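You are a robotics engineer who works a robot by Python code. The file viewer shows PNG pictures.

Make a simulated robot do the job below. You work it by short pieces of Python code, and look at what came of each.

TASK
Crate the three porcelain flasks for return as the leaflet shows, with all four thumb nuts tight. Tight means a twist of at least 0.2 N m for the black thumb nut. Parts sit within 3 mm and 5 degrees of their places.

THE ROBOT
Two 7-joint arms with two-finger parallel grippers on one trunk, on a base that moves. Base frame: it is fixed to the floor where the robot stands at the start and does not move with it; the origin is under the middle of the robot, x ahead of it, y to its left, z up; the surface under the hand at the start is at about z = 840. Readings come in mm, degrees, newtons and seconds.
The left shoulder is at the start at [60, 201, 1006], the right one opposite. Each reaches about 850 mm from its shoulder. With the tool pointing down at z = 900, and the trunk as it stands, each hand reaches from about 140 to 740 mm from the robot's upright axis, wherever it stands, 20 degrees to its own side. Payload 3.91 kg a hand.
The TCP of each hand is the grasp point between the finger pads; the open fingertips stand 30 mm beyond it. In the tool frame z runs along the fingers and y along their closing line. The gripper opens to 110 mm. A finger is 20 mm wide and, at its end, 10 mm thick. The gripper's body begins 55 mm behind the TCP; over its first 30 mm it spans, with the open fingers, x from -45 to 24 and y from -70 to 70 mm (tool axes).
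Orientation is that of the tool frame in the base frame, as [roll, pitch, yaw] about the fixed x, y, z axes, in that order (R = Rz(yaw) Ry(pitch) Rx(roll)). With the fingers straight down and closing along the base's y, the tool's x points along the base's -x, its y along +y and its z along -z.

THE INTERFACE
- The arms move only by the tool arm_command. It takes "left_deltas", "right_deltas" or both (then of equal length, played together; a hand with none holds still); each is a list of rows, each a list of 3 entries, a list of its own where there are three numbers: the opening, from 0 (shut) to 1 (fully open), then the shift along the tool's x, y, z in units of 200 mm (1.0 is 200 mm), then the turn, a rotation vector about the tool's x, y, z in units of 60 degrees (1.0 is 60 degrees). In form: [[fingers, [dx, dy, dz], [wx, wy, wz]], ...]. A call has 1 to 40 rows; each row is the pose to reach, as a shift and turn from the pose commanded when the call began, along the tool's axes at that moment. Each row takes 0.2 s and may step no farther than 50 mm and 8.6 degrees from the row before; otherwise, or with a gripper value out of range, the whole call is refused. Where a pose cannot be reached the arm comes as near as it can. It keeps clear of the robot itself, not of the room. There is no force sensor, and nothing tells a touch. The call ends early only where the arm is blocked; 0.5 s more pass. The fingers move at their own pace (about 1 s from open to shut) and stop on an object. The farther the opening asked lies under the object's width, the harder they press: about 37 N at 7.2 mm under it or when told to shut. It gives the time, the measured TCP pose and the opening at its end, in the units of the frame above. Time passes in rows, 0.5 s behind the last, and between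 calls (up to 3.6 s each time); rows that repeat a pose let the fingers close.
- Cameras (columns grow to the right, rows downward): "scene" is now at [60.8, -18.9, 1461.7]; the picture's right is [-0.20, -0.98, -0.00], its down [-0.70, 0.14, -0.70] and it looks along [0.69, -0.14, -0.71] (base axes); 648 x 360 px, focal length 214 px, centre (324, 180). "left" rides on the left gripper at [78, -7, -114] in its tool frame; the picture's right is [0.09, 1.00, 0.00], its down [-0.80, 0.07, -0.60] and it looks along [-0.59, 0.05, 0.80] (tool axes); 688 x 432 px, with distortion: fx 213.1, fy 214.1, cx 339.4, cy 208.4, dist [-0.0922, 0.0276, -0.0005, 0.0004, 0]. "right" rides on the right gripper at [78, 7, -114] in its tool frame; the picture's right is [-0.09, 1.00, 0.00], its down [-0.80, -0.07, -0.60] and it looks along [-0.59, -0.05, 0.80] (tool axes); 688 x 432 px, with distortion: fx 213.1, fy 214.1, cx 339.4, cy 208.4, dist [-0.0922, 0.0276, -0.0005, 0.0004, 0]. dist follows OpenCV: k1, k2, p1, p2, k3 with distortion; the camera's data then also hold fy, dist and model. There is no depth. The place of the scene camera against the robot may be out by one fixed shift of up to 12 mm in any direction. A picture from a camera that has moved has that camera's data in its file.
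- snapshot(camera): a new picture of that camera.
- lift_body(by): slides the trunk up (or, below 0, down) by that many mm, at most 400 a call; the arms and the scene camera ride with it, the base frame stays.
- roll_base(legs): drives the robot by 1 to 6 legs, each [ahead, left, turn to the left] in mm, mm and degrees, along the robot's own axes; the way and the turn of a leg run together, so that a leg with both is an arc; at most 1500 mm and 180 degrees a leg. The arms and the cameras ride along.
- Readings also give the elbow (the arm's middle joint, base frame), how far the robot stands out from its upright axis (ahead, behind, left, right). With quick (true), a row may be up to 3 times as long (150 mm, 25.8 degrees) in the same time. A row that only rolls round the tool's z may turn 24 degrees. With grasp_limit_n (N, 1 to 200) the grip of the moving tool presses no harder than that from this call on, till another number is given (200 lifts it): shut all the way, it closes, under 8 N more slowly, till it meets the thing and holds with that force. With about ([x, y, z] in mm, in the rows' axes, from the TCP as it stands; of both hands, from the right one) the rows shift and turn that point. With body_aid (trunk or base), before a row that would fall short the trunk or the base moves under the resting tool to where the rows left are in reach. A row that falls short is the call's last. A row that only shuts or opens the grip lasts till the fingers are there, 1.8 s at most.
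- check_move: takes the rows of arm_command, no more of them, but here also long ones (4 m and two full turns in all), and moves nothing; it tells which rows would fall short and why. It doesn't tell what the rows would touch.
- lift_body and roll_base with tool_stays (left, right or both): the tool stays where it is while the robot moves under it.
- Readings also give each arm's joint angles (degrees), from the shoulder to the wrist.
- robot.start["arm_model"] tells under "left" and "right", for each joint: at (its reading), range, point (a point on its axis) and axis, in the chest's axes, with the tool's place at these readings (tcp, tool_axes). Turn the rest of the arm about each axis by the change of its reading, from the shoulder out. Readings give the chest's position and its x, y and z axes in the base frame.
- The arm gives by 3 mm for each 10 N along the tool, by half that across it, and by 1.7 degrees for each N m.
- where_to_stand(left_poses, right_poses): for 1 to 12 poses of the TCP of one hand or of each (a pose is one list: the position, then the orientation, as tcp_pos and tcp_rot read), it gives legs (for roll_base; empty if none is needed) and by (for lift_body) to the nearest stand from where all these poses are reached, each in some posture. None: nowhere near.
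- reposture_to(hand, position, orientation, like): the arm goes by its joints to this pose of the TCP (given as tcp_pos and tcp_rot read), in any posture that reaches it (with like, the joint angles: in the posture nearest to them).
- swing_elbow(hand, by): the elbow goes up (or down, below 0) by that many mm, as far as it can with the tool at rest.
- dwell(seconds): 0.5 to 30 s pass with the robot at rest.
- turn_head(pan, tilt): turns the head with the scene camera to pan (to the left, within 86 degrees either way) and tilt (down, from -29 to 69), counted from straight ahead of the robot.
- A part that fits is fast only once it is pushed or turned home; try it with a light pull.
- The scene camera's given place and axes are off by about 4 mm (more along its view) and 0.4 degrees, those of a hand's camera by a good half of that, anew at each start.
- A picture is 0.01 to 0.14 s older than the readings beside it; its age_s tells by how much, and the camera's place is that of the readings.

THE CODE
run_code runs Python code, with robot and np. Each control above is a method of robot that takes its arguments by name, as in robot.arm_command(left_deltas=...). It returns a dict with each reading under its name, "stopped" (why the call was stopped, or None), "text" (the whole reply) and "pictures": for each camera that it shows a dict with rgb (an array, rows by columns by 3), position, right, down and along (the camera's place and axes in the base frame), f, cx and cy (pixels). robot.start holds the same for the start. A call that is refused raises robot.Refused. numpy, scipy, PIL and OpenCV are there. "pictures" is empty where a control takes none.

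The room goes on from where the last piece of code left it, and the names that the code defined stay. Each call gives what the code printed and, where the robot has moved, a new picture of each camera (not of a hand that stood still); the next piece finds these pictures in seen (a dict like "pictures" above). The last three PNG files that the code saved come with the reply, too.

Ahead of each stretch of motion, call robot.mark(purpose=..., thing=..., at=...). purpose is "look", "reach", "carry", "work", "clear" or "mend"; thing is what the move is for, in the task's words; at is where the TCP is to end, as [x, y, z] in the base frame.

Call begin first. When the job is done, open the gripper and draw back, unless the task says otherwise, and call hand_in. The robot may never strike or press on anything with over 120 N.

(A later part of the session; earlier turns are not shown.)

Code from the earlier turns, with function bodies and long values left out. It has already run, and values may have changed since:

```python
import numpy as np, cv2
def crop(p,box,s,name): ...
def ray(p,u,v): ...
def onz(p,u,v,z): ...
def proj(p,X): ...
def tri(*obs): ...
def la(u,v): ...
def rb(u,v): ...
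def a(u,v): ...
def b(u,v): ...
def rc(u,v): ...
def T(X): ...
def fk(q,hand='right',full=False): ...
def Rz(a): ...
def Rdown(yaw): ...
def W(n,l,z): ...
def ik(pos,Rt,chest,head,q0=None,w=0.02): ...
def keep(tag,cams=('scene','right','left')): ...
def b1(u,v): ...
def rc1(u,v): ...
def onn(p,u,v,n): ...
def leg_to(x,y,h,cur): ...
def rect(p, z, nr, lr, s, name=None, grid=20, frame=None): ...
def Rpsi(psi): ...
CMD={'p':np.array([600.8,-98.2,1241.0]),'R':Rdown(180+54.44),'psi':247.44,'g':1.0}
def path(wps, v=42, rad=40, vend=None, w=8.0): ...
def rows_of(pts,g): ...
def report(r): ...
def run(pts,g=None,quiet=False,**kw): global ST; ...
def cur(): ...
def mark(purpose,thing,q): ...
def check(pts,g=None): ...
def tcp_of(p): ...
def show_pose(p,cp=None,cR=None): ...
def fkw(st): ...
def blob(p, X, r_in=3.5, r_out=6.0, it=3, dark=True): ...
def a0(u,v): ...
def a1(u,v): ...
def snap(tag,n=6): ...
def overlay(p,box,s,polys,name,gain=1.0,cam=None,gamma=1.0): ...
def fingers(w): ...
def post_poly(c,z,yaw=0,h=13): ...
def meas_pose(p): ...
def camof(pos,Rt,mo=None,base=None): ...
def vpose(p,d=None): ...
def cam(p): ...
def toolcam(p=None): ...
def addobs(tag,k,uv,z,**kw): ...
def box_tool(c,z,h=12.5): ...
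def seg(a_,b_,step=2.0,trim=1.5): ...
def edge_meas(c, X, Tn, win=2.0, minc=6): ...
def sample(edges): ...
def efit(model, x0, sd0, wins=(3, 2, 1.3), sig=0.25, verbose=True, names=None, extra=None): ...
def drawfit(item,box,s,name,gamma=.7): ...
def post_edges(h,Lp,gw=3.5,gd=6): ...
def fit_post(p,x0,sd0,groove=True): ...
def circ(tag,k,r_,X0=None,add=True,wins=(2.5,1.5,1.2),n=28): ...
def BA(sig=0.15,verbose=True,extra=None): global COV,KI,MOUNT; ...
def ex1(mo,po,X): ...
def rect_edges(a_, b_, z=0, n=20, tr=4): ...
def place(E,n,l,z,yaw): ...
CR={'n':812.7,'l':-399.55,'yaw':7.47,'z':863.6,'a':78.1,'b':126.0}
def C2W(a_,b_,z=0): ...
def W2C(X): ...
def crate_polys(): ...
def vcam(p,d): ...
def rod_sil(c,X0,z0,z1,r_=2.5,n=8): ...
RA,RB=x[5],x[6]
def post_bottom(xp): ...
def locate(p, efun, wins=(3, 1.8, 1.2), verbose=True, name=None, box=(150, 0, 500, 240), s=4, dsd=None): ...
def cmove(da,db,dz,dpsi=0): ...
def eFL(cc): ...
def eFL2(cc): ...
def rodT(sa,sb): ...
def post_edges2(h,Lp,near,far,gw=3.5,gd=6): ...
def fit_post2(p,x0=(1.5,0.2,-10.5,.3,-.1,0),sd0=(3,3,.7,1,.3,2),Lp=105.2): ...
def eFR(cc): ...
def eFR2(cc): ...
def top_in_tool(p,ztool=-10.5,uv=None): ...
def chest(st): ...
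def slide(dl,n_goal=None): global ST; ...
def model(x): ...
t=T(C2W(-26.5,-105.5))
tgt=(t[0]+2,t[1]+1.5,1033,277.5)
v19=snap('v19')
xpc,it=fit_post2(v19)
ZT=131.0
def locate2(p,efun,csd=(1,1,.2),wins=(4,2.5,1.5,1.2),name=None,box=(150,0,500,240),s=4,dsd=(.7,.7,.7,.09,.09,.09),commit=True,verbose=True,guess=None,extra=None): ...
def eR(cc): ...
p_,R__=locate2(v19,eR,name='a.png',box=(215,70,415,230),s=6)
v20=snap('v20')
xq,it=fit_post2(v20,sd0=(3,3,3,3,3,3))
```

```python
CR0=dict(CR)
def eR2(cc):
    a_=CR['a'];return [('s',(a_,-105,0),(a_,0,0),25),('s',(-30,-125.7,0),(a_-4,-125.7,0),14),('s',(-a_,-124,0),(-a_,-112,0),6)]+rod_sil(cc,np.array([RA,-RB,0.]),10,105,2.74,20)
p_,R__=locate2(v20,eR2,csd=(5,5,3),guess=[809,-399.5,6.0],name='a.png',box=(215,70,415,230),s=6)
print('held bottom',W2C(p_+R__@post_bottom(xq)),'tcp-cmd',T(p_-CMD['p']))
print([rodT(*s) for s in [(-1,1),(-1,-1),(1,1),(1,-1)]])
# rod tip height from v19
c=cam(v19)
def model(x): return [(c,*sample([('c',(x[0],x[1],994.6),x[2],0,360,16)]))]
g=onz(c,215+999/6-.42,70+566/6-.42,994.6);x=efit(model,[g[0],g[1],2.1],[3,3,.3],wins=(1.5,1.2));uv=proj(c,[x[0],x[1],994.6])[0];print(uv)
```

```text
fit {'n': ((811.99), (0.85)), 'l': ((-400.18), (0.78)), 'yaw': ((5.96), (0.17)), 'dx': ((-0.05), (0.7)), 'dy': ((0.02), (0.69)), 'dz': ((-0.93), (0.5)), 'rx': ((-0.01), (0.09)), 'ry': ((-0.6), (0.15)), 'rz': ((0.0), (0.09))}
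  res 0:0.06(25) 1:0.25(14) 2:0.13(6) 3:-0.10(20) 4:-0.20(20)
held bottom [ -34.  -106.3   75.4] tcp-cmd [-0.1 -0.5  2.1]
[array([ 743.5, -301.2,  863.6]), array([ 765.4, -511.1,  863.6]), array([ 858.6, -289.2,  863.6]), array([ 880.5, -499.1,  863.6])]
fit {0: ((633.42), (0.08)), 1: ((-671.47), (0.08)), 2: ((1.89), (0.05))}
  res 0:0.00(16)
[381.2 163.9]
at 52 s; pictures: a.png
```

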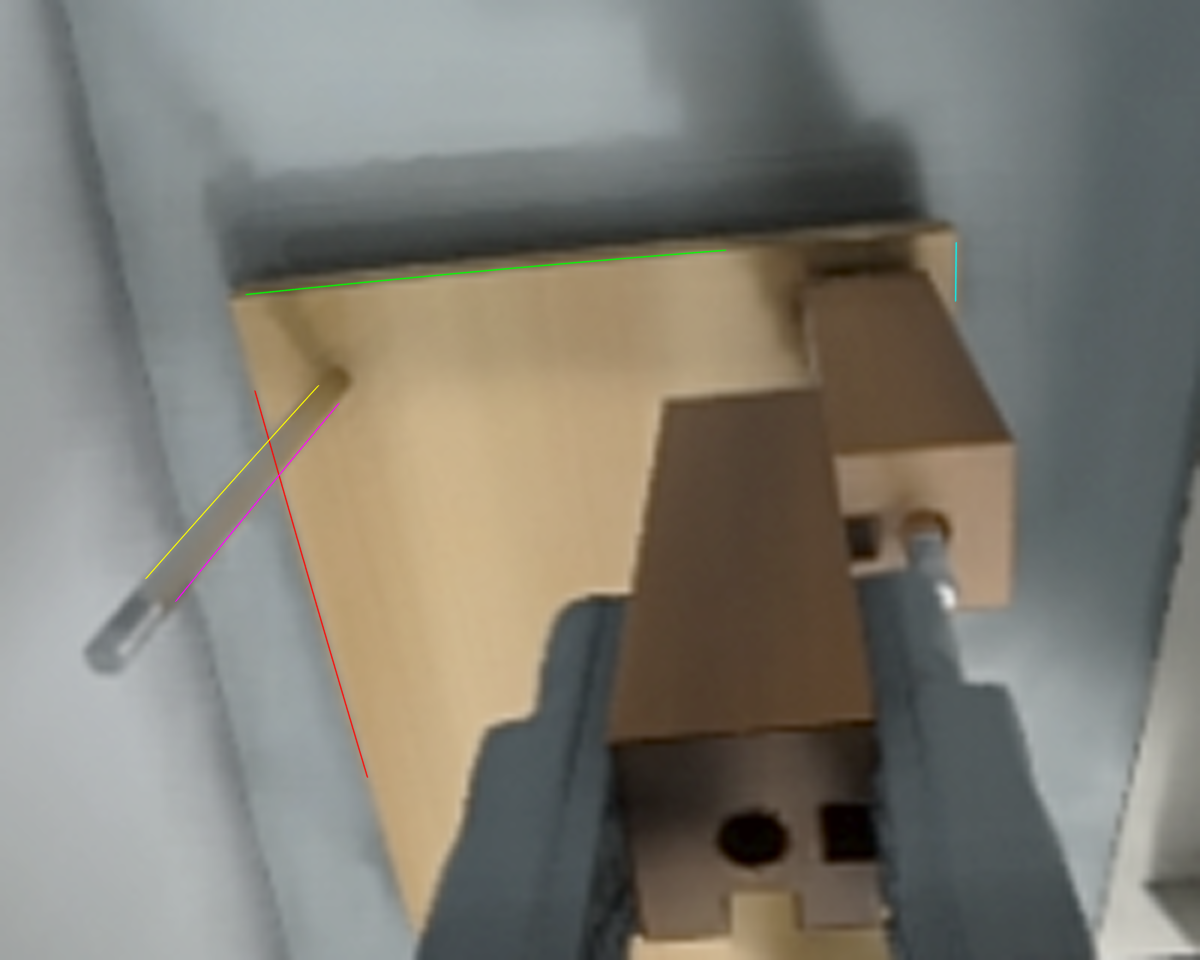

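```python
run(path([cur()+[-18,2.5,0,-5.5]],v=7))
v21=snap('v21');show_pose(v21)
xq,it=fit_post2(v21,sd0=(3,3,3,3,3,3));print(post_bottom(xq))
p_,R__=locate2(v21,eR2,csd=(5,5,3),guess=[803,-402,1.0],wins=(6,4,2.5,1.5,1.2),name='a.png',box=(215,70,415,230),s=6)
print('held bottom',W2C(p_+R__@post_bottom(xq)),'tcp-cmd',T(p_-CMD['p']))
print([rodT(*s) for s in [(-1,1),(-1,-1),(1,1),(1,-1)]])
```

```text
t 53.1 stopped None cmd [ 769.9 -506.6 1031. ] 271.0 meas-cmd [ 0.3 -0.6  3.2] rot [-0.1, -0.2, 0.1] w 25.2 
  q [69.6, 29.8, -49.0, 76.3, 31.8, 65.9, -143.3] elbow [ 593.5 -280.2 1369.2] chest z 1145.1
cam-derived tcp-cmd [0.5 0.9 2.5] rotvec(n,l,z) [-0.17, 0.05, 0.07]
fit {'x': ((1.38), (0.19)), 'y': ((0.03), (0.06)), 'z': ((-11.23), (0.27)), 'rx': ((0.2), (0.07)), 'ry': ((-0.59), (0.07)), 'rz': ((0.11), (0.3))}
  res 0:0.10(14) 1:-0.20(13) 2:-0.02(6) 3:0.08(6) 4:-0.02(20) 5:-0.01(6) 6:-0.05(6) 7:0.04(5) 8:-0.34(5)
[ 0.3 -0.3 94. ]
fit {'n': ((803.79), (0.95)), 'l': ((-406.49), (0.85)), 'yaw': ((0.72), (0.17)), 'dx': ((-0.0), (0.69)), 'dy': ((0.07), (0.7)), 'dz': ((-0.98), (0.53)), 'rx': ((-0.09), (0.12)), 'ry': ((-0.48), (0.21)), 'rz': ((0.0), (0.09))}
  res 0:0.06(24) 1:0.21(13) 2:0.10(6) 3:0.02(20) 4:-0.17(19)
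held bottom [ -33.7 -100.    75.3] tcp-cmd [0.4 0.2 1.8]
[array([ 744.6, -301.7,  863.6]), array([ 747.3, -512.7,  863.6]), array([ 860.3, -300.2,  863.6]), array([ 863. , -511.3,  863.6])]
at 53 s; pictures: scene, right, a.png
```

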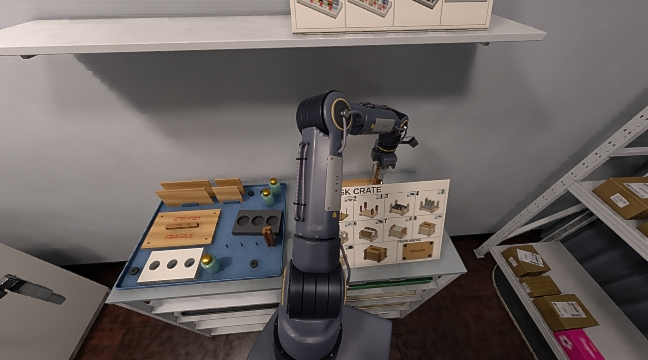

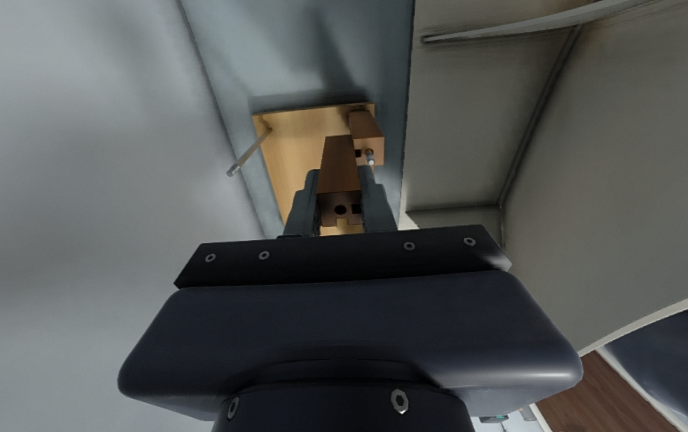

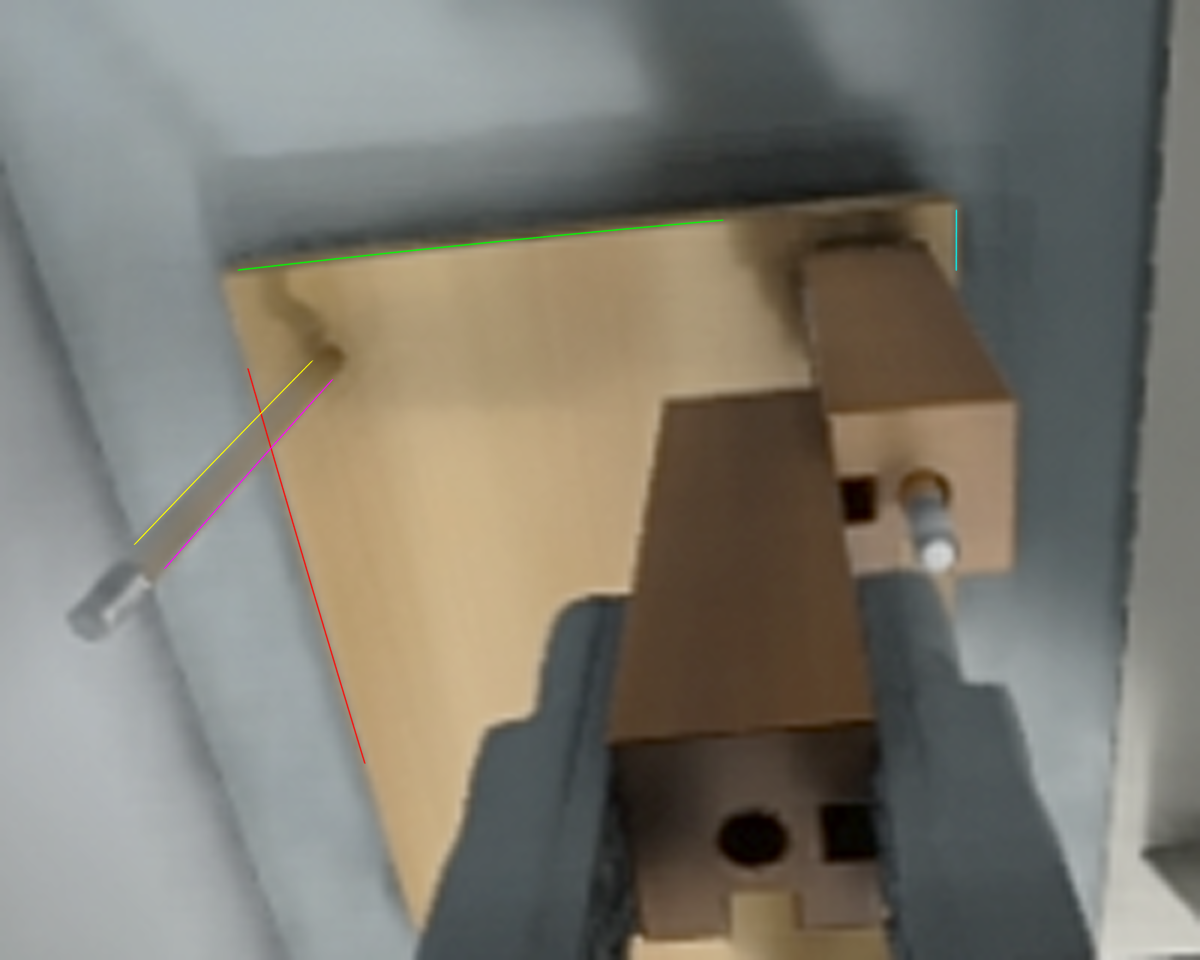

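```python
t=rodT(1,-1);c=cur();tgt=(t[0]+0.5,t[1]+0.3,1101,270+CR['yaw'])
mark('carry','corner post',(t[0],t[1],960))
run(path([(c[0]+12,c[1],c[2]+4,c[3]),(c[0]+25,c[1],1110,c[3]),(tgt[0]-12,tgt[1],1110,tgt[3]),tgt],v=25,rad=[6,25,8]))
v22=snap('v22');show_pose(v22)
xpc,it=fit_post2(v22,sd0=(3,3,.7,1,1,2));print(post_bottom(xpc))
overlay(cam(v22),(260,70,460,240),6,crate_polys(),'a.png',gamma=.8)
```

```text
t 55.4 stopped None cmd [ 863.5 -511.  1101. ] 270.72 meas-cmd [-1.8  0.   2.1] rot [-0.5, -0.2, 0.38] w 25.2 
  q [78.1, 39.3, -47.2, 41.4, 35.1, 88.3, -131.5] elbow [ 621.4 -307.5 1322.5] chest z 1145.3
cam-derived tcp-cmd [-1.6  0.8  0.7] rotvec(n,l,z) [-0.14, 0.44, 0.26]
fit {'x': ((0.72), (0.2)), 'y': ((0.06), (0.06)), 'z': ((-10.43), (0.27)), 'rx': ((0.17), (0.08)), 'ry': ((-0.38), (0.09)), 'rz': ((-1.25), (0.4))}
  res 0:0.08(14) 1:-0.07(14) 2:0.14(5) 3:0.27(6) 4:0.07(20) 5:-0.52(6) 6:-0.17(6) 7:0.11(5) 8:0.04(5)
[ 0.  -0.3 94.8]
at 55 s; pictures: scene, right, a.png
```

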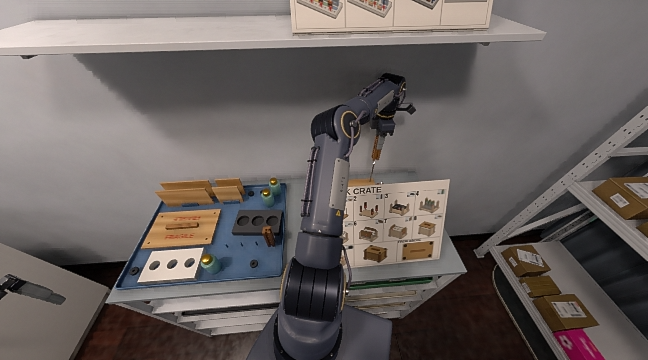

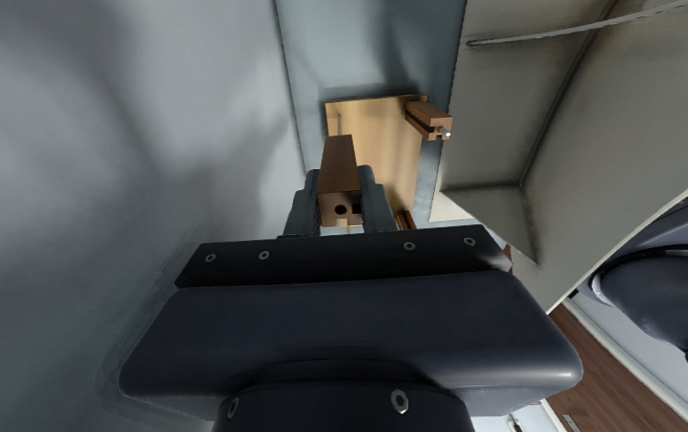

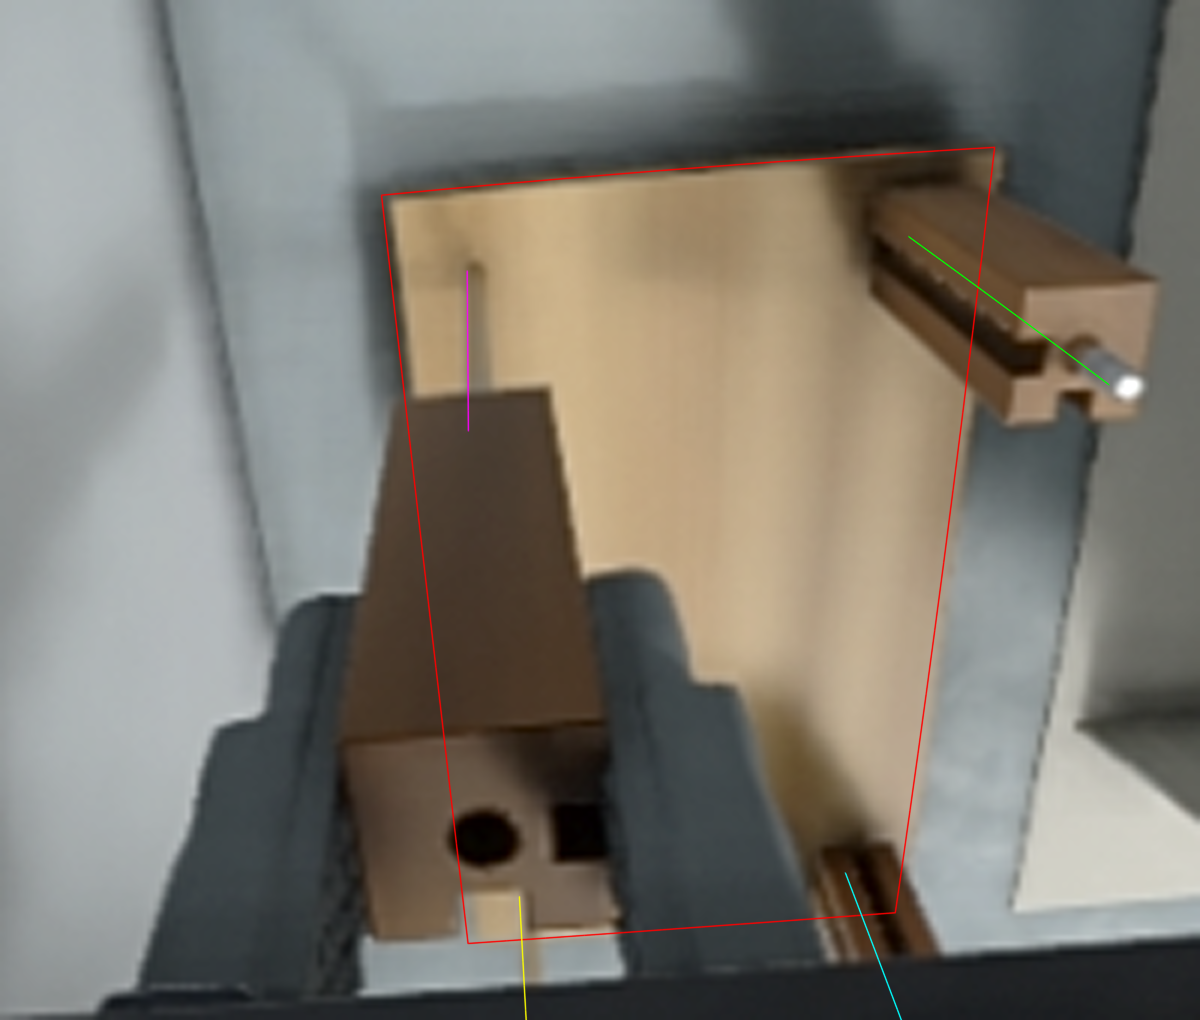

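```python
def post_top_edges(sa,sb,h=12.9,gw=3.5,gd=6.1,z=0):
    # a seated post at corner (sa,sb): grooves face -sa along a and -sb along b; local coordinates
    E=[('s',(sa*h,-h+2,z),(sa*h,h-2,z),10),('s',(-h+2,sb*h,z),(h-2,sb*h,z),10)]
    for k in(-1,1):
        E+=[('s',(-sa*h,k*(gw+1.5),z),(-sa*h,k*(h-1.5),z),4),('s',(k*(gw+1.5),-sb*h,z),(k*(h-1.5),-sb*h,z),4)]
    return E
def eBR(cc):
    a_=CR['a'];return [('s',(-a_,-40,0),(-a_,85,0),30),('s',(a_,-123,0),(a_,-85,0),14),('s',(-30,-125.7,0),(a_-4,-125.7,0),14)]+rod_sil(cc,np.array([RA,-RB,0.]),15,80,2.74,10)
p=v22;g0=np.array([801.5,-406.5,0.7]);M=Rz(g0[2]-13);cc={'position':M.T@(cam(p)['position']-W(g0[0],g0[1],CR['z']))}
X0,T0,I0=sample(eBR(cc));X1,T1,I1=sample(post_top_edges(-1,-1))
def model(x):
    M=Rz(x[2]-13);O=W(x[0],x[1],CR['z']);X2,T2,I2=sample([('c',(-RA,-RB,x[9]),1.9,0,360,16)]);Mp=Rz(x[13])
    Xp=X1@Mp.T+[-RA+x[11],-RB+x[12],x[10]]
    return [(vcam(p,x[3:9]),np.vstack([X0,X2,Xp])@M.T+O,np.vstack([T0,T2,T1@Mp.T])@M.T,np.r_[I0,I2+5,I1+6])]
x=efit(model,np.r_[g0,np.zeros(6),132,108.2,0,0,0],np.r_[4,4,1,.7,.7,.7,.09,.09,.09,4,1,.7,.7,3],wins=(2.5,1.5,1.2),names='n l yaw dx dy dz rx ry rz ZT ZP pa pb pyaw'.split())
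drawfit(model(x)[0],(300,80,470,230),7,'a.png')
CR.update(n=x[0],l=x[1],yaw=x[2]);v22['d']=x[3:9];p_,R__=vpose(v22)
print('bottom in crate',np.round(W2C(p_+R__@post_bottom(xpc)),2).tolist(),'top',np.round(W2C(p_+R__@xpc[:3]),2).tolist(),'tcp-cmd',T(p_-CMD['p']))
```

```text
fit {'n': ((800.79), (0.86)), 'l': ((-407.21), (0.85)), 'yaw': ((1.11), (0.17)), 'dx': ((0.03), (0.69)), 'dy': ((0.02), (0.69)), 'dz': ((1.51), (0.76)), 'rx': ((-0.34), (0.16)), 'ry': ((0.13), (0.08)), 'rz': ((-0.0), (0.09)), 'ZT': ((131.39), (0.9)), 'ZP': ((106.34), (1.29)), 'pa': ((-1.72), (0.58)), 'pb': ((1.35), (0.39)), 'pyaw': ((-0.07), (0.49))}
  res 0:-0.03(30) 1:0.13(14) 2:0.07(14) 3:-0.27(10) 4:0.02(10) 5:-0.10(16) 6:-0.13(10) 7:0.06(10) 8:-0.19(4) 9:0.01(4) 10:0.32(4) 11:-0.22(4)
bottom in crate [58.43, -105.36, 145.53] top [59.08, -105.1, 250.73] tcp-cmd [-1.6  0.5  2.9]
at 55 s; pictures: a.png
```

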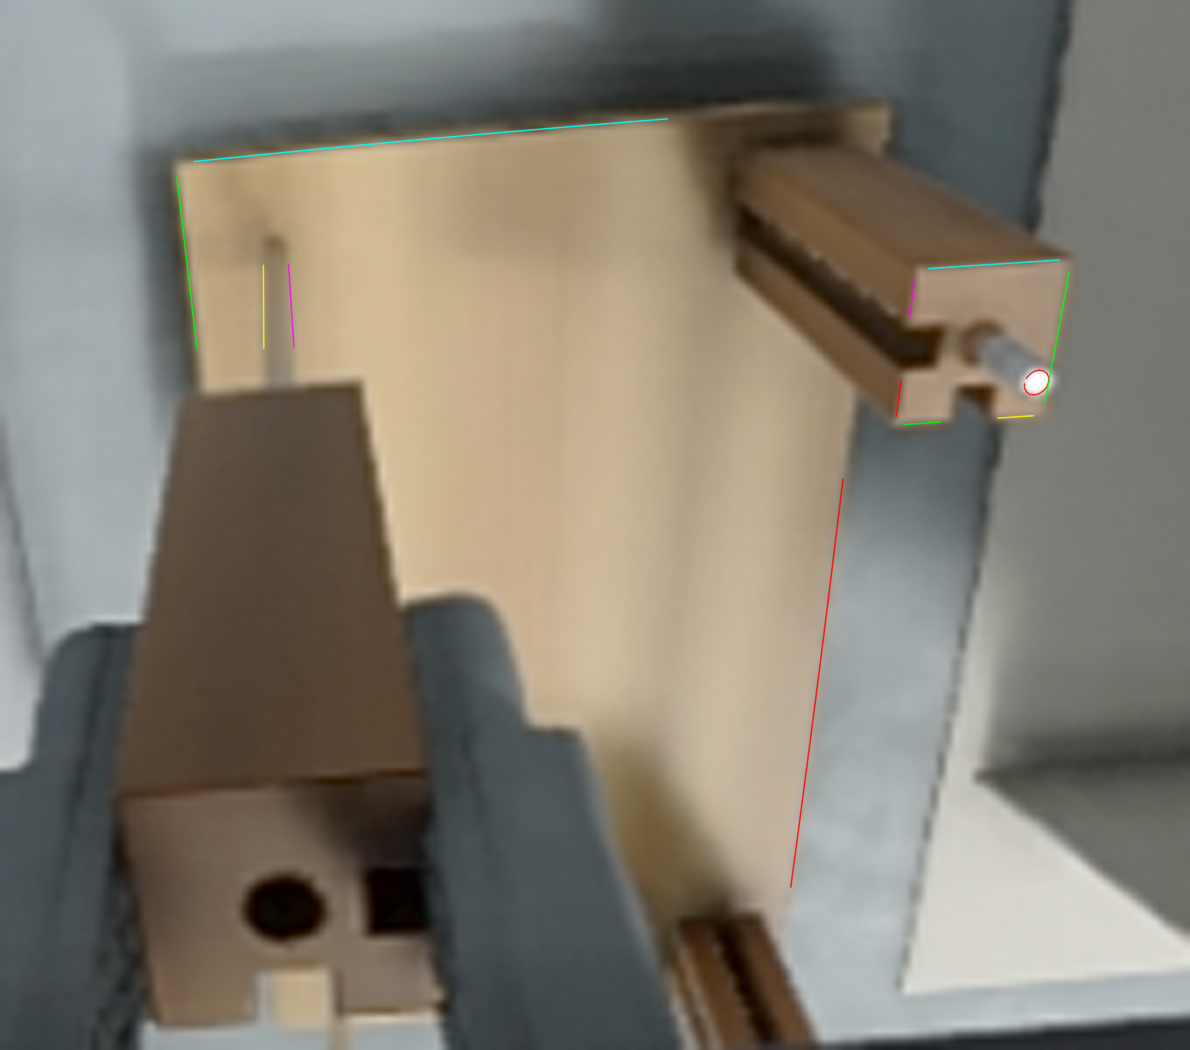

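```python
ZT=131.4
def eBR(cc):
    a_=CR['a'];return [('s',(-a_,-40,0),(-a_,80,0),30),('s',(a_,-123,0),(a_,-88,0),14),('s',(-30,-125.7,0),(a_-4,-125.7,0),14)]+rod_sil(cc,np.array([RA,-RB,0.]),15,70,2.74,10)+[('c',(-RA,-RB,ZT),1.9,0,360,16)]
def held(p,xp,efun,**kw):
    p_,R__=locate2(p,efun,**kw);b_=W2C(p_+R__@post_bottom(xp));t_=W2C(p_+R__@xp[:3])
    print('bottom in crate',np.round(b_,2).tolist(),'top',np.round(t_,2).tolist(),'tcp-cmd',T(p_-CMD['p']));return b_,t_
run(path([cmove(-0.5,0,-8,0.3)],v=8))
v23=snap('v23')
b_,t_=held(v23,xpc,eBR,csd=(.5,.5,.1))
```

```text
t 56.4 stopped None cmd [ 863. -511. 1093.] 271.02 meas-cmd [-2.6  0.   1.7] rot [-0.6, -0.2, 0.08] w 25.2 
  q [77.9, 39.5, -47.1, 42.6, 35.0, 87.1, -131.9] elbow [ 622.6 -308.  1318.4] chest z 1145.3
fit {'n': ((800.83), (0.43)), 'l': ((-407.21), (0.43)), 'yaw': ((1.06), (0.09)), 'dx': ((-0.07), (0.46)), 'dy': ((0.02), (0.49)), 'dz': ((0.59), (0.22)), 'rx': ((-0.53), (0.1)), 'ry': ((0.16), (0.07)), 'rz': ((0.04), (0.08))}
  res 0:-0.03(30) 1:0.13(14) 2:0.05(14) 3:-0.24(10) 4:0.03(10) 5:-0.07(16)
bottom in crate [57.25, -105.71, 137.3] top [57.99, -105.17, 242.5] tcp-cmd [-2.3  0.3  2.7]
at 56 s; pictures: scene, right
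```

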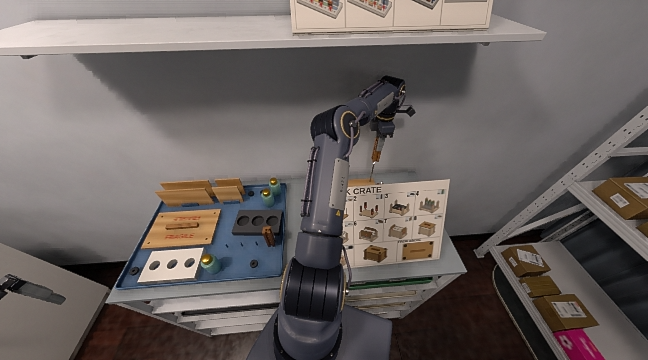

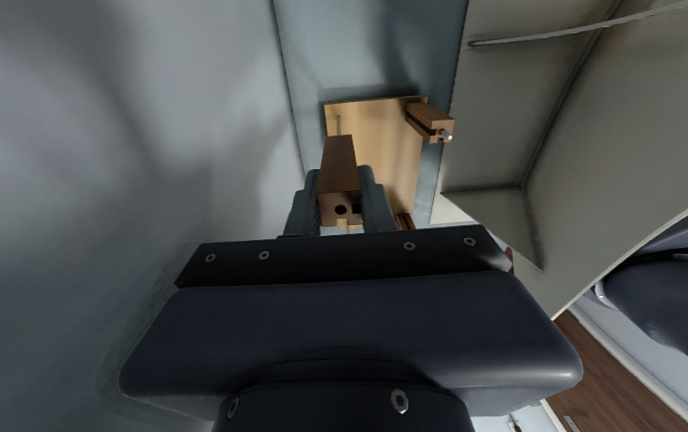

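```python
def zerr(p): return T(meas_pose(p)[0]-CMD['p'])[2]
run(path([cmove(0.5,0.1,-2),cmove(0.5,0.1,-16)],v=7,rad=1))
v24=snap('v24',3);print('z lag',zerr(v24))
xq,it=fit_post2(v24,sd0=(3,3,3,1,1,2))
if zerr(v24)<5 and abs(xq[2]-xpc[2])<2:
    run(path([cmove(0,0,-117)],v=22))
    v25=snap('v25');show_pose(v25)
    overlay(cam(v25),(260,70,560,250),4,crate_polys(),'a.png',gamma=.8)
```

```text
t 58.2 stopped None cmd [ 863.5 -510.9 1077. ] 271.02 meas-cmd [-1.2 -0.8  2.3] rot [-0.7, -0.3, -0.02] w 25.3 
  q [77.5, 40.5, -46.7, 43.8, 34.9, 85.0, -131.9] elbow [ 626.1 -307.4 1315.1] chest z 1145.3
z lag 2.361553757989668
fit {'x': ((0.73), (0.22)), 'y': ((0.06), (0.06)), 'z': ((-10.46), (0.29)), 'rx': ((0.17), (0.08)), 'ry': ((-0.38), (0.09)), 'rz': ((-1.16), (0.41))}
  res 0:0.05(14) 1:-0.08(14) 2:0.18(5) 3:0.24(6) 4:0.05(20) 5:-0.53(6) 6:-0.19(6) 7:0.12(5) 8:0.07(5)
t 60.0 stopped None cmd [ 863.5 -510.9  960. ] 271.02 meas-cmd [-2.2 -1.1  2.4] rot [-0.2, -0.3, -0.02] w 25.2 
  q [77.0, 48.5, -44.6, 51.7, 38.8, 70.7, -135.3] elbow [ 646.1 -306.5 1271.1] chest z 1144.9
cam-derived tcp-cmd [-2.  -1.3  2.4] rotvec(n,l,z) [-0.22, 0.13, 0.01]
at 60 s; pictures: scene, right, a.png
```

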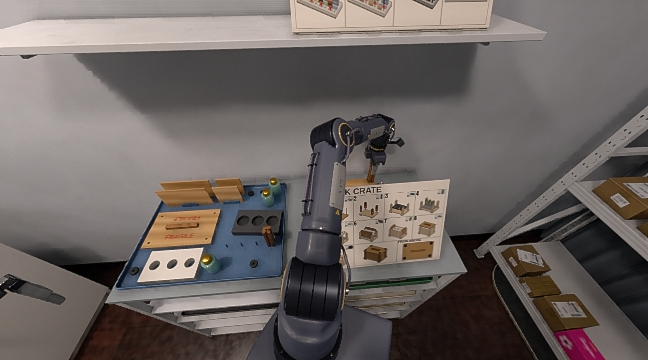

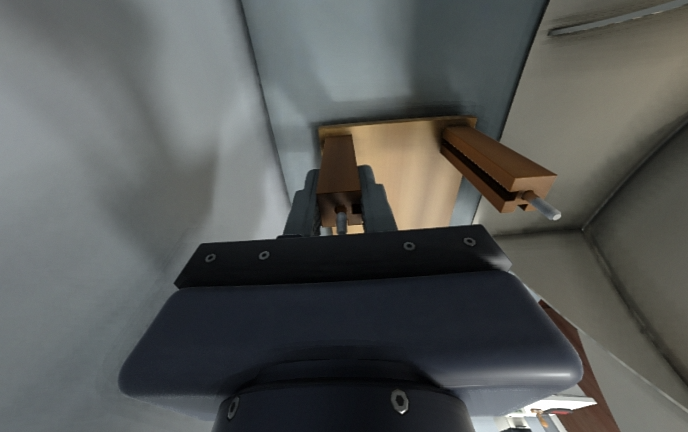

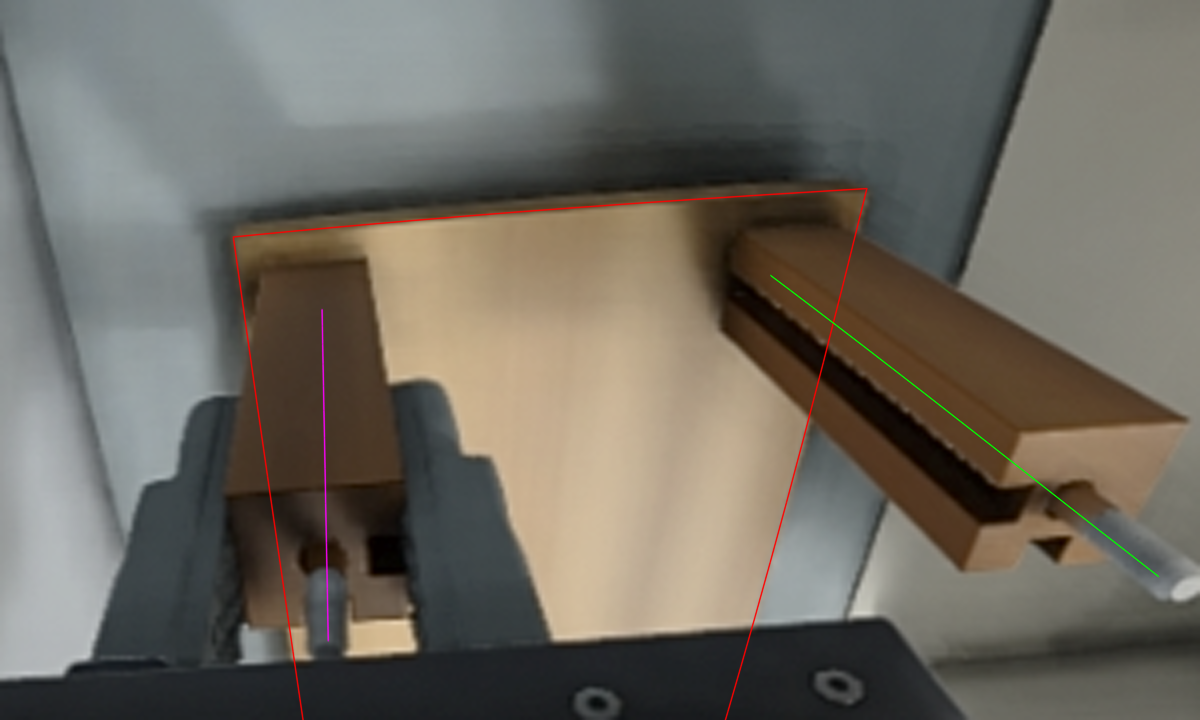

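```python
mark('work','crate base',cmove(-15,-4,0))
run(path([cmove(-15.5,-4,0.5,-3.8)],v=6))
v26=snap('v26');show_pose(v26)
def eBR2(cc):
    a_=CR['a'];return [('s',(-a_,-55,0),(-a_,-10,0),12),('s',(a_,-124,0),(a_,-110,0),8),('s',(-30,-125.7,0),(40,-125.7,0),20),('s',(-a_+8,-125.7,-10),(a_-8,-125.7,-10),20),('s',(-a_,-124,0),(-a_,-116,0),4)]+[('c',(-RA,-RB,ZT),1.9,0,360,16)]
p_,R__=locate2(v26,eBR2,csd=(5,5,3),guess=[793.8,-407.2,-2.7],wins=(4,2.5,1.5,1.2),name='a.png',box=(290,90,600,250),s=4)
print('tcp',W2C(p_),'tcp-cmd',T(p_-CMD['p']),'hand yaw',np.degrees(np.arctan2(*T(R__[:,0])[[1,0]]))+90)
print([rodT(*s) for s in [(-1,1),(-1,-1),(1,1),(1,-1)]])
```

```text
t 61.3 stopped None cmd [ 848.1 -515.2  960.5] 267.22 meas-cmd [-0.8  0.2  3.5] rot [0.2, -0.3, 0.08] w 25.2 
  q [76.3, 46.6, -45.1, 56.0, 38.9, 68.8, -133.9] elbow [ 645.3 -302.  1280.7] chest z 1144.9
cam-derived tcp-cmd [-0.5  0.3  2.9] rotvec(n,l,z) [-0.28, -0.04, 0.09]
fit {'n': ((794.19), (0.75)), 'l': ((-407.4), (0.71)), 'yaw': ((-2.14), (0.12)), 'dx': ((-0.01), (0.69)), 'dy': ((0.01), (0.69)), 'dz': ((-0.9), (0.14)), 'rx': ((0.04), (0.08)), 'ry': ((-0.06), (0.05)), 'rz': ((-0.0), (0.09))}
  res 0:-0.02(12) 1:-0.20(8) 2:0.25(20) 3:-0.24(20) 4:0.10(4) 5:0.10(14)
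tcp [  57.2 -105.5   99.2] tcp-cmd [-0.7  0.2  2.3] hand yaw -2.6921012143813954
[array([ 740.3, -299.8,  863.6]), array([ 732.4, -510.7,  863.6]), array([ 856. , -304.1,  863.6]), array([ 848.1, -515. ,  863.6])]
at 61 s; pictures: scene, right, a.png
```

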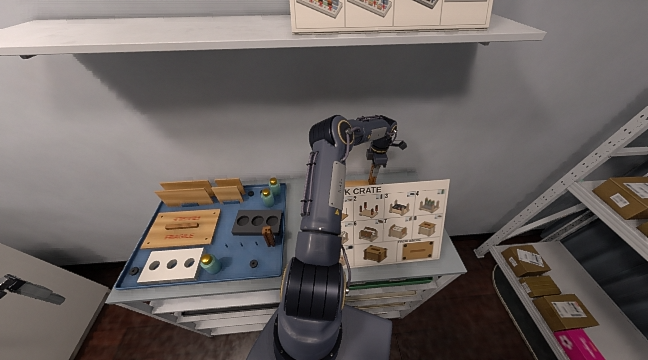

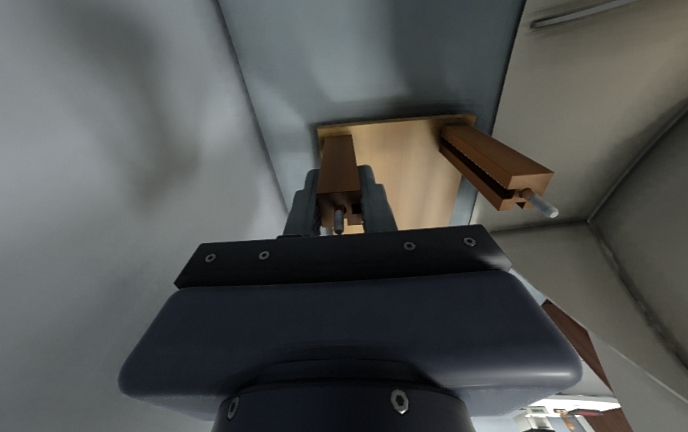

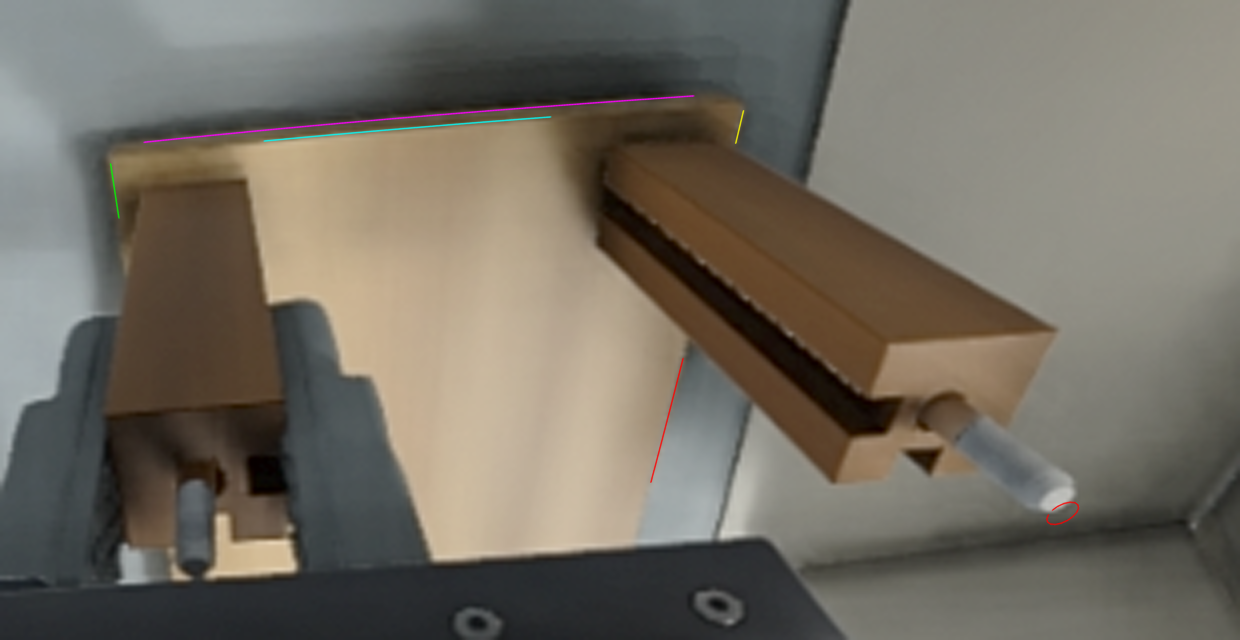

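```python
q=cmove(1.0,0,-2.5,0.3);run([q],quiet=True)
mark('clear','corner post',cur()+[0,0,110,0])
run([q],[0.40])
v27=snap('v27',3)
c=cur();tgt=(597.0,-79.5,938,270)
mark('reach','corner post',tgt)
run(path([(c[0],c[1],1065,c[3]),(745,-170,1065,269),(597,-79.5,1045,270),tgt],rad=[25,60,35]))
v28=snap('v28');show_pose(v28)
zt=T(vpose(v28)[0])[2]-949.3
x,it=top_in_tool(v28,zt);print(zt,x);drawfit(it,(270,110,410,250),5,'a.png')
crop(v27,(290,90,600,250),4,'b.png')
```

```text
t 62.4 stopped None cmd [ 849.1 -515.2  958. ] 267.52 meas-cmd [-2.9  0.4  2.4] rot [0.0, 0.0, -0.12] w 44.4 
  q [76.6, 46.9, -44.8, 55.9, 39.1, 68.9, -134.1] elbow [ 643.9 -306.4 1280.2] chest z 1144.9
t 66.7 stopped None cmd [597.  -79.5 938. ] 270.0 meas-cmd [-2.8 -0.4  2.3] rot [-0.2, -0.1, 0.1] w 44.4 
  q [-5.9, 27.1, -47.1, 125.7, 8.7, 23.2, -66.3] elbow [ 480.  -129.7 1433.5] chest z 1145.8
cam-derived tcp-cmd [-1.8  0.6  2.8] rotvec(n,l,z) [-0.04, 0.2, 0.2]
-8.740144878905653 [-0.   1.   3.6]
at 67 s; pictures: scene, right, a.png, b.png
```

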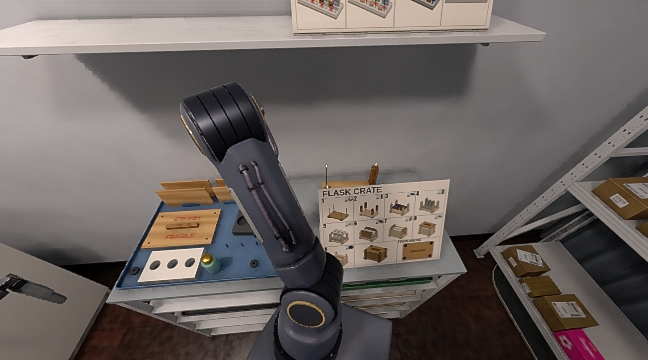

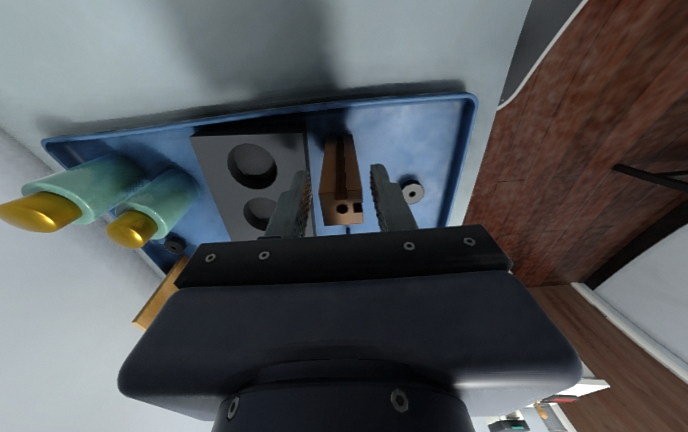

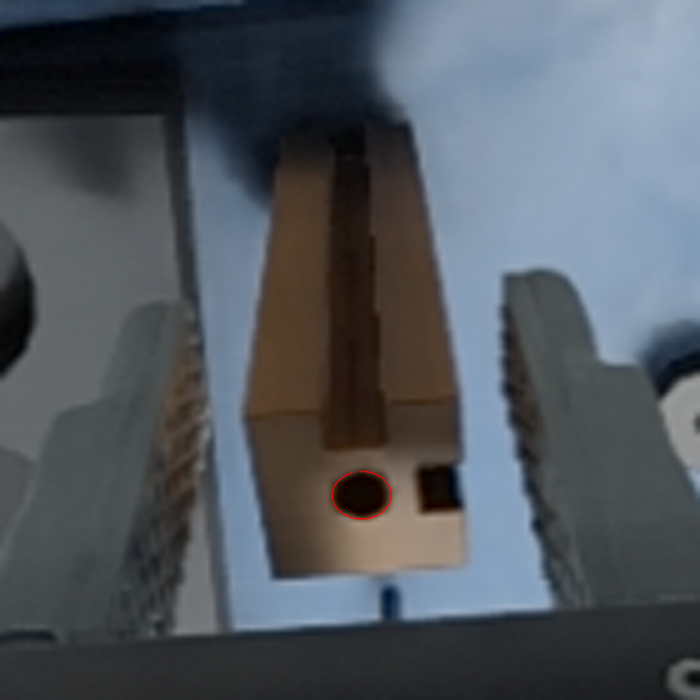

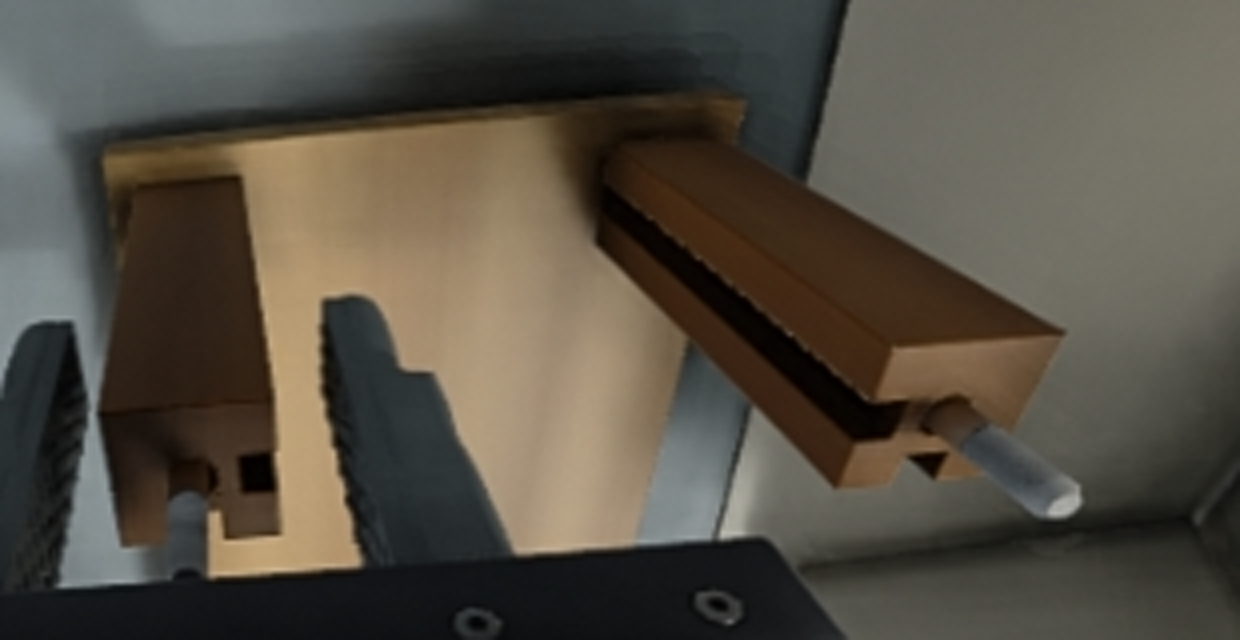

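```python
q=cur()+[-1,0,-1.5,0];run([q],[0.3],quiet=True);run([q],[0.0],quiet=True)
t=rodT(1,1);tgt=(t[0]+1.8,t[1]+0.5,1100,270+CR['yaw'])
mark('carry','corner post',(t[0],t[1],960))
run(path([(q[0],q[1],1085,270),(790,-170,1115,269),(tgt[0],tgt[1],1114,tgt[3]),tgt],rad=[45,60,12]))
v29=snap('v29');show_pose(v29)
xpd,it=fit_post2(v29,sd0=(3,3,.7,1,1,2));print(post_bottom(xpd))
def eBL(cc):
    a_=CR['a'];return [('s',(a_,-5,0),(a_,122,0),30),('s',(-a_,-5,0),(-a_,85,0),25),('s',(-30,126,0),(35,126,0),25)]+rod_sil(cc,np.array([RA,RB,0.]),15,80,2.74,10)+[('c',(-RA,RB,ZT),1.9,0,360,16)]
b_,t_=held(v29,xpd,eBL,csd=(1.5,1.5,.5),name='a.png',box=(290,0,490,180),s=6)
```

```text
t 71.4 stopped None cmd [ 857.8 -303.6 1100. ] 267.86 meas-cmd [-1.3 -3.2  2.4] rot [-0.1, 0.0, 0.24] w 25.3 
  q [38.0, 29.7, -57.8, 66.8, 24.7, 75.6, -110.2] elbow [ 572.7 -192.2 1384.2] chest z 1145.9
cam-derived tcp-cmd [ 0.1 -2.5  2.2] rotvec(n,l,z) [-0.03, 0.0, 0.25]
fit {'x': ((0.51), (0.2)), 'y': ((0.1), (0.06)), 'z': ((-10.92), (0.27)), 'rx': ((0.18), (0.07)), 'ry': ((-0.4), (0.08)), 'rz': ((-0.37), (0.34))}
  res 0:-0.02(14) 1:0.03(14) 2:0.12(6) 3:0.07(6) 4:-0.07(20) 5:-0.40(6) 6:-0.08(6) 7:-0.06(5) 8:0.10(5)
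[-0.2 -0.2 94.3]
fit {'n': ((795.61), (0.79)), 'l': ((-410.49), (0.88)), 'yaw': ((-2.13), (0.12)), 'dx': ((-0.16), (0.7)), 'dy': ((0.38), (0.84)), 'dz': ((1.08), (0.21)), 'rx': ((-0.16), (0.08)), 'ry': ((-0.09), (0.07)), 'rz': ((-0.01), (0.09))}
  res 0:0.02(30) 1:0.02(25) 2:0.06(25) 3:-0.05(10) 4:-0.06(10) 5:-0.17(16)
bottom in crate [57.78, 106.55, 145.48] top [57.29, 106.08, 250.68] tcp-cmd [-0.8 -2.5  3.4]
at 71 s; pictures: scene, right, a.png
```

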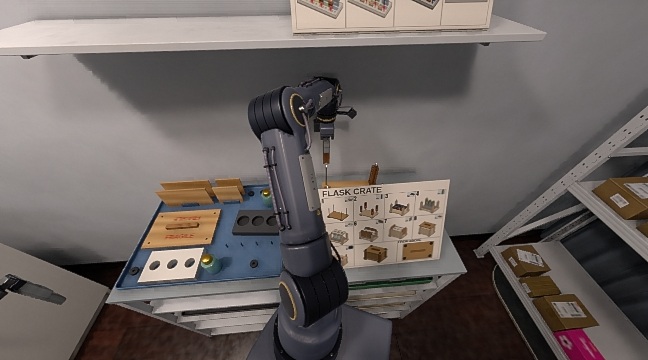

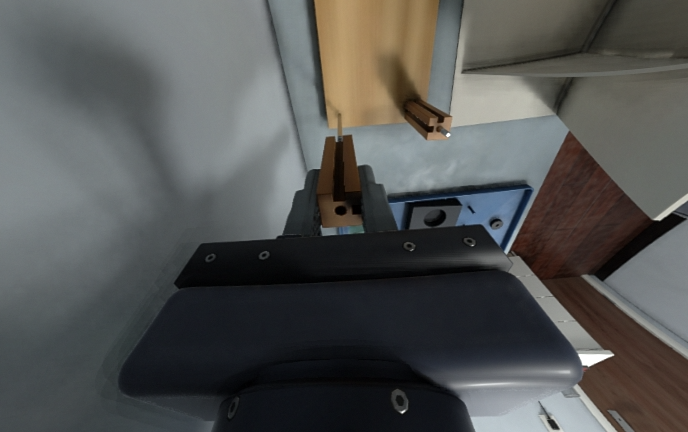

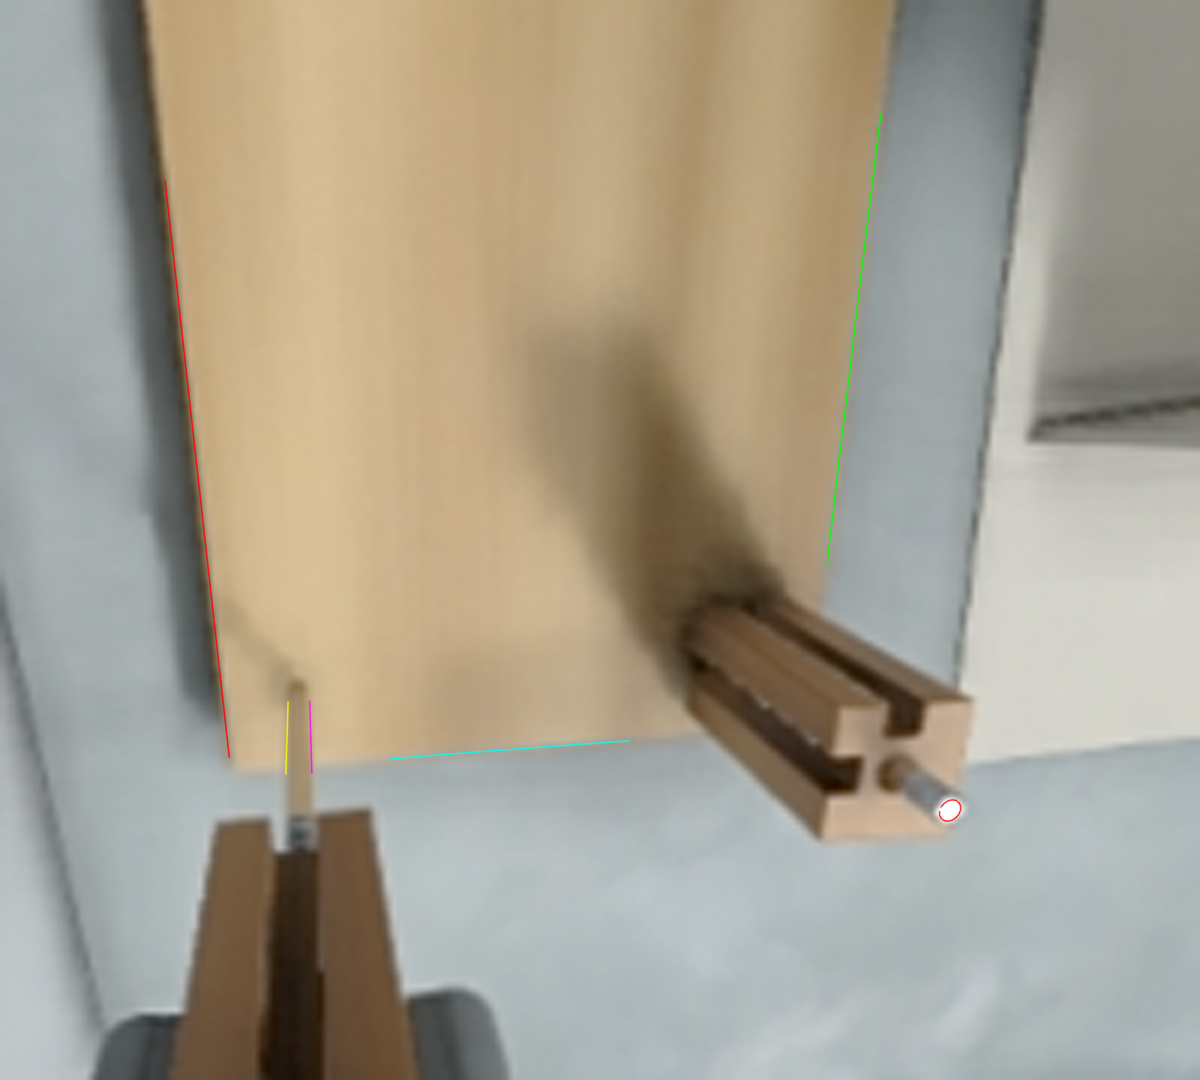

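```python
run(path([cmove(0.1,-1.0,-8)],v=8))
v30=snap('v30')
b_,t_=held(v30,xpd,eBL,csd=(.5,.5,.1))
da,db=RA-b_[0],RB-b_[1]
if max(abs(da),abs(db))<1.6:
    run(path([cmove(.8*da,.8*db,-1.5),cmove(.8*da,.8*db,-16)],v=7,rad=1))
    v31=snap('v31',3);print('z lag',zerr(v31))
    xq,it=fit_post2(v31,sd0=(3,3,3,1,1,2))
    if zerr(v31)<5 and abs(xq[2]-xpd[2])<2:
        run(path([cmove(0.5,0,-115.5)],v=22))
        v32=snap('v32');show_pose(v32)
        overlay(cam(v32),(260,0,560,250),4,crate_polys(),'a.png',gamma=.8)
```

```text
t 72.3 stopped None cmd [ 857.8 -304.6 1092. ] 267.86 meas-cmd [-2.  -0.1  1.8] rot [-0.2, -0.1, 0.24] w 25.3 
  q [38.1, 30.2, -57.4, 67.8, 24.9, 74.3, -110.4] elbow [ 577.6 -192.6 1384.3] chest z 1145.9
fit {'n': ((795.64), (0.43)), 'l': ((-410.53), (0.42)), 'yaw': ((-2.1), (0.08)), 'dx': ((-0.06), (0.47)), 'dy': ((0.08), (0.46)), 'dz': ((0.1), (0.23)), 'rx': ((-0.27), (0.08)), 'ry': ((-0.21), (0.08)), 'rz': ((-0.02), (0.08))}
  res 0:0.07(30) 1:0.01(25) 2:0.06(25) 3:-0.13(10) 4:-0.16(10) 5:-0.34(16)
bottom in crate [57.04, 107.52, 136.07] top [56.47, 107.3, 241.27] tcp-cmd [-1.7 -0.3  2. ]
at 72 s; pictures: scene, right
```

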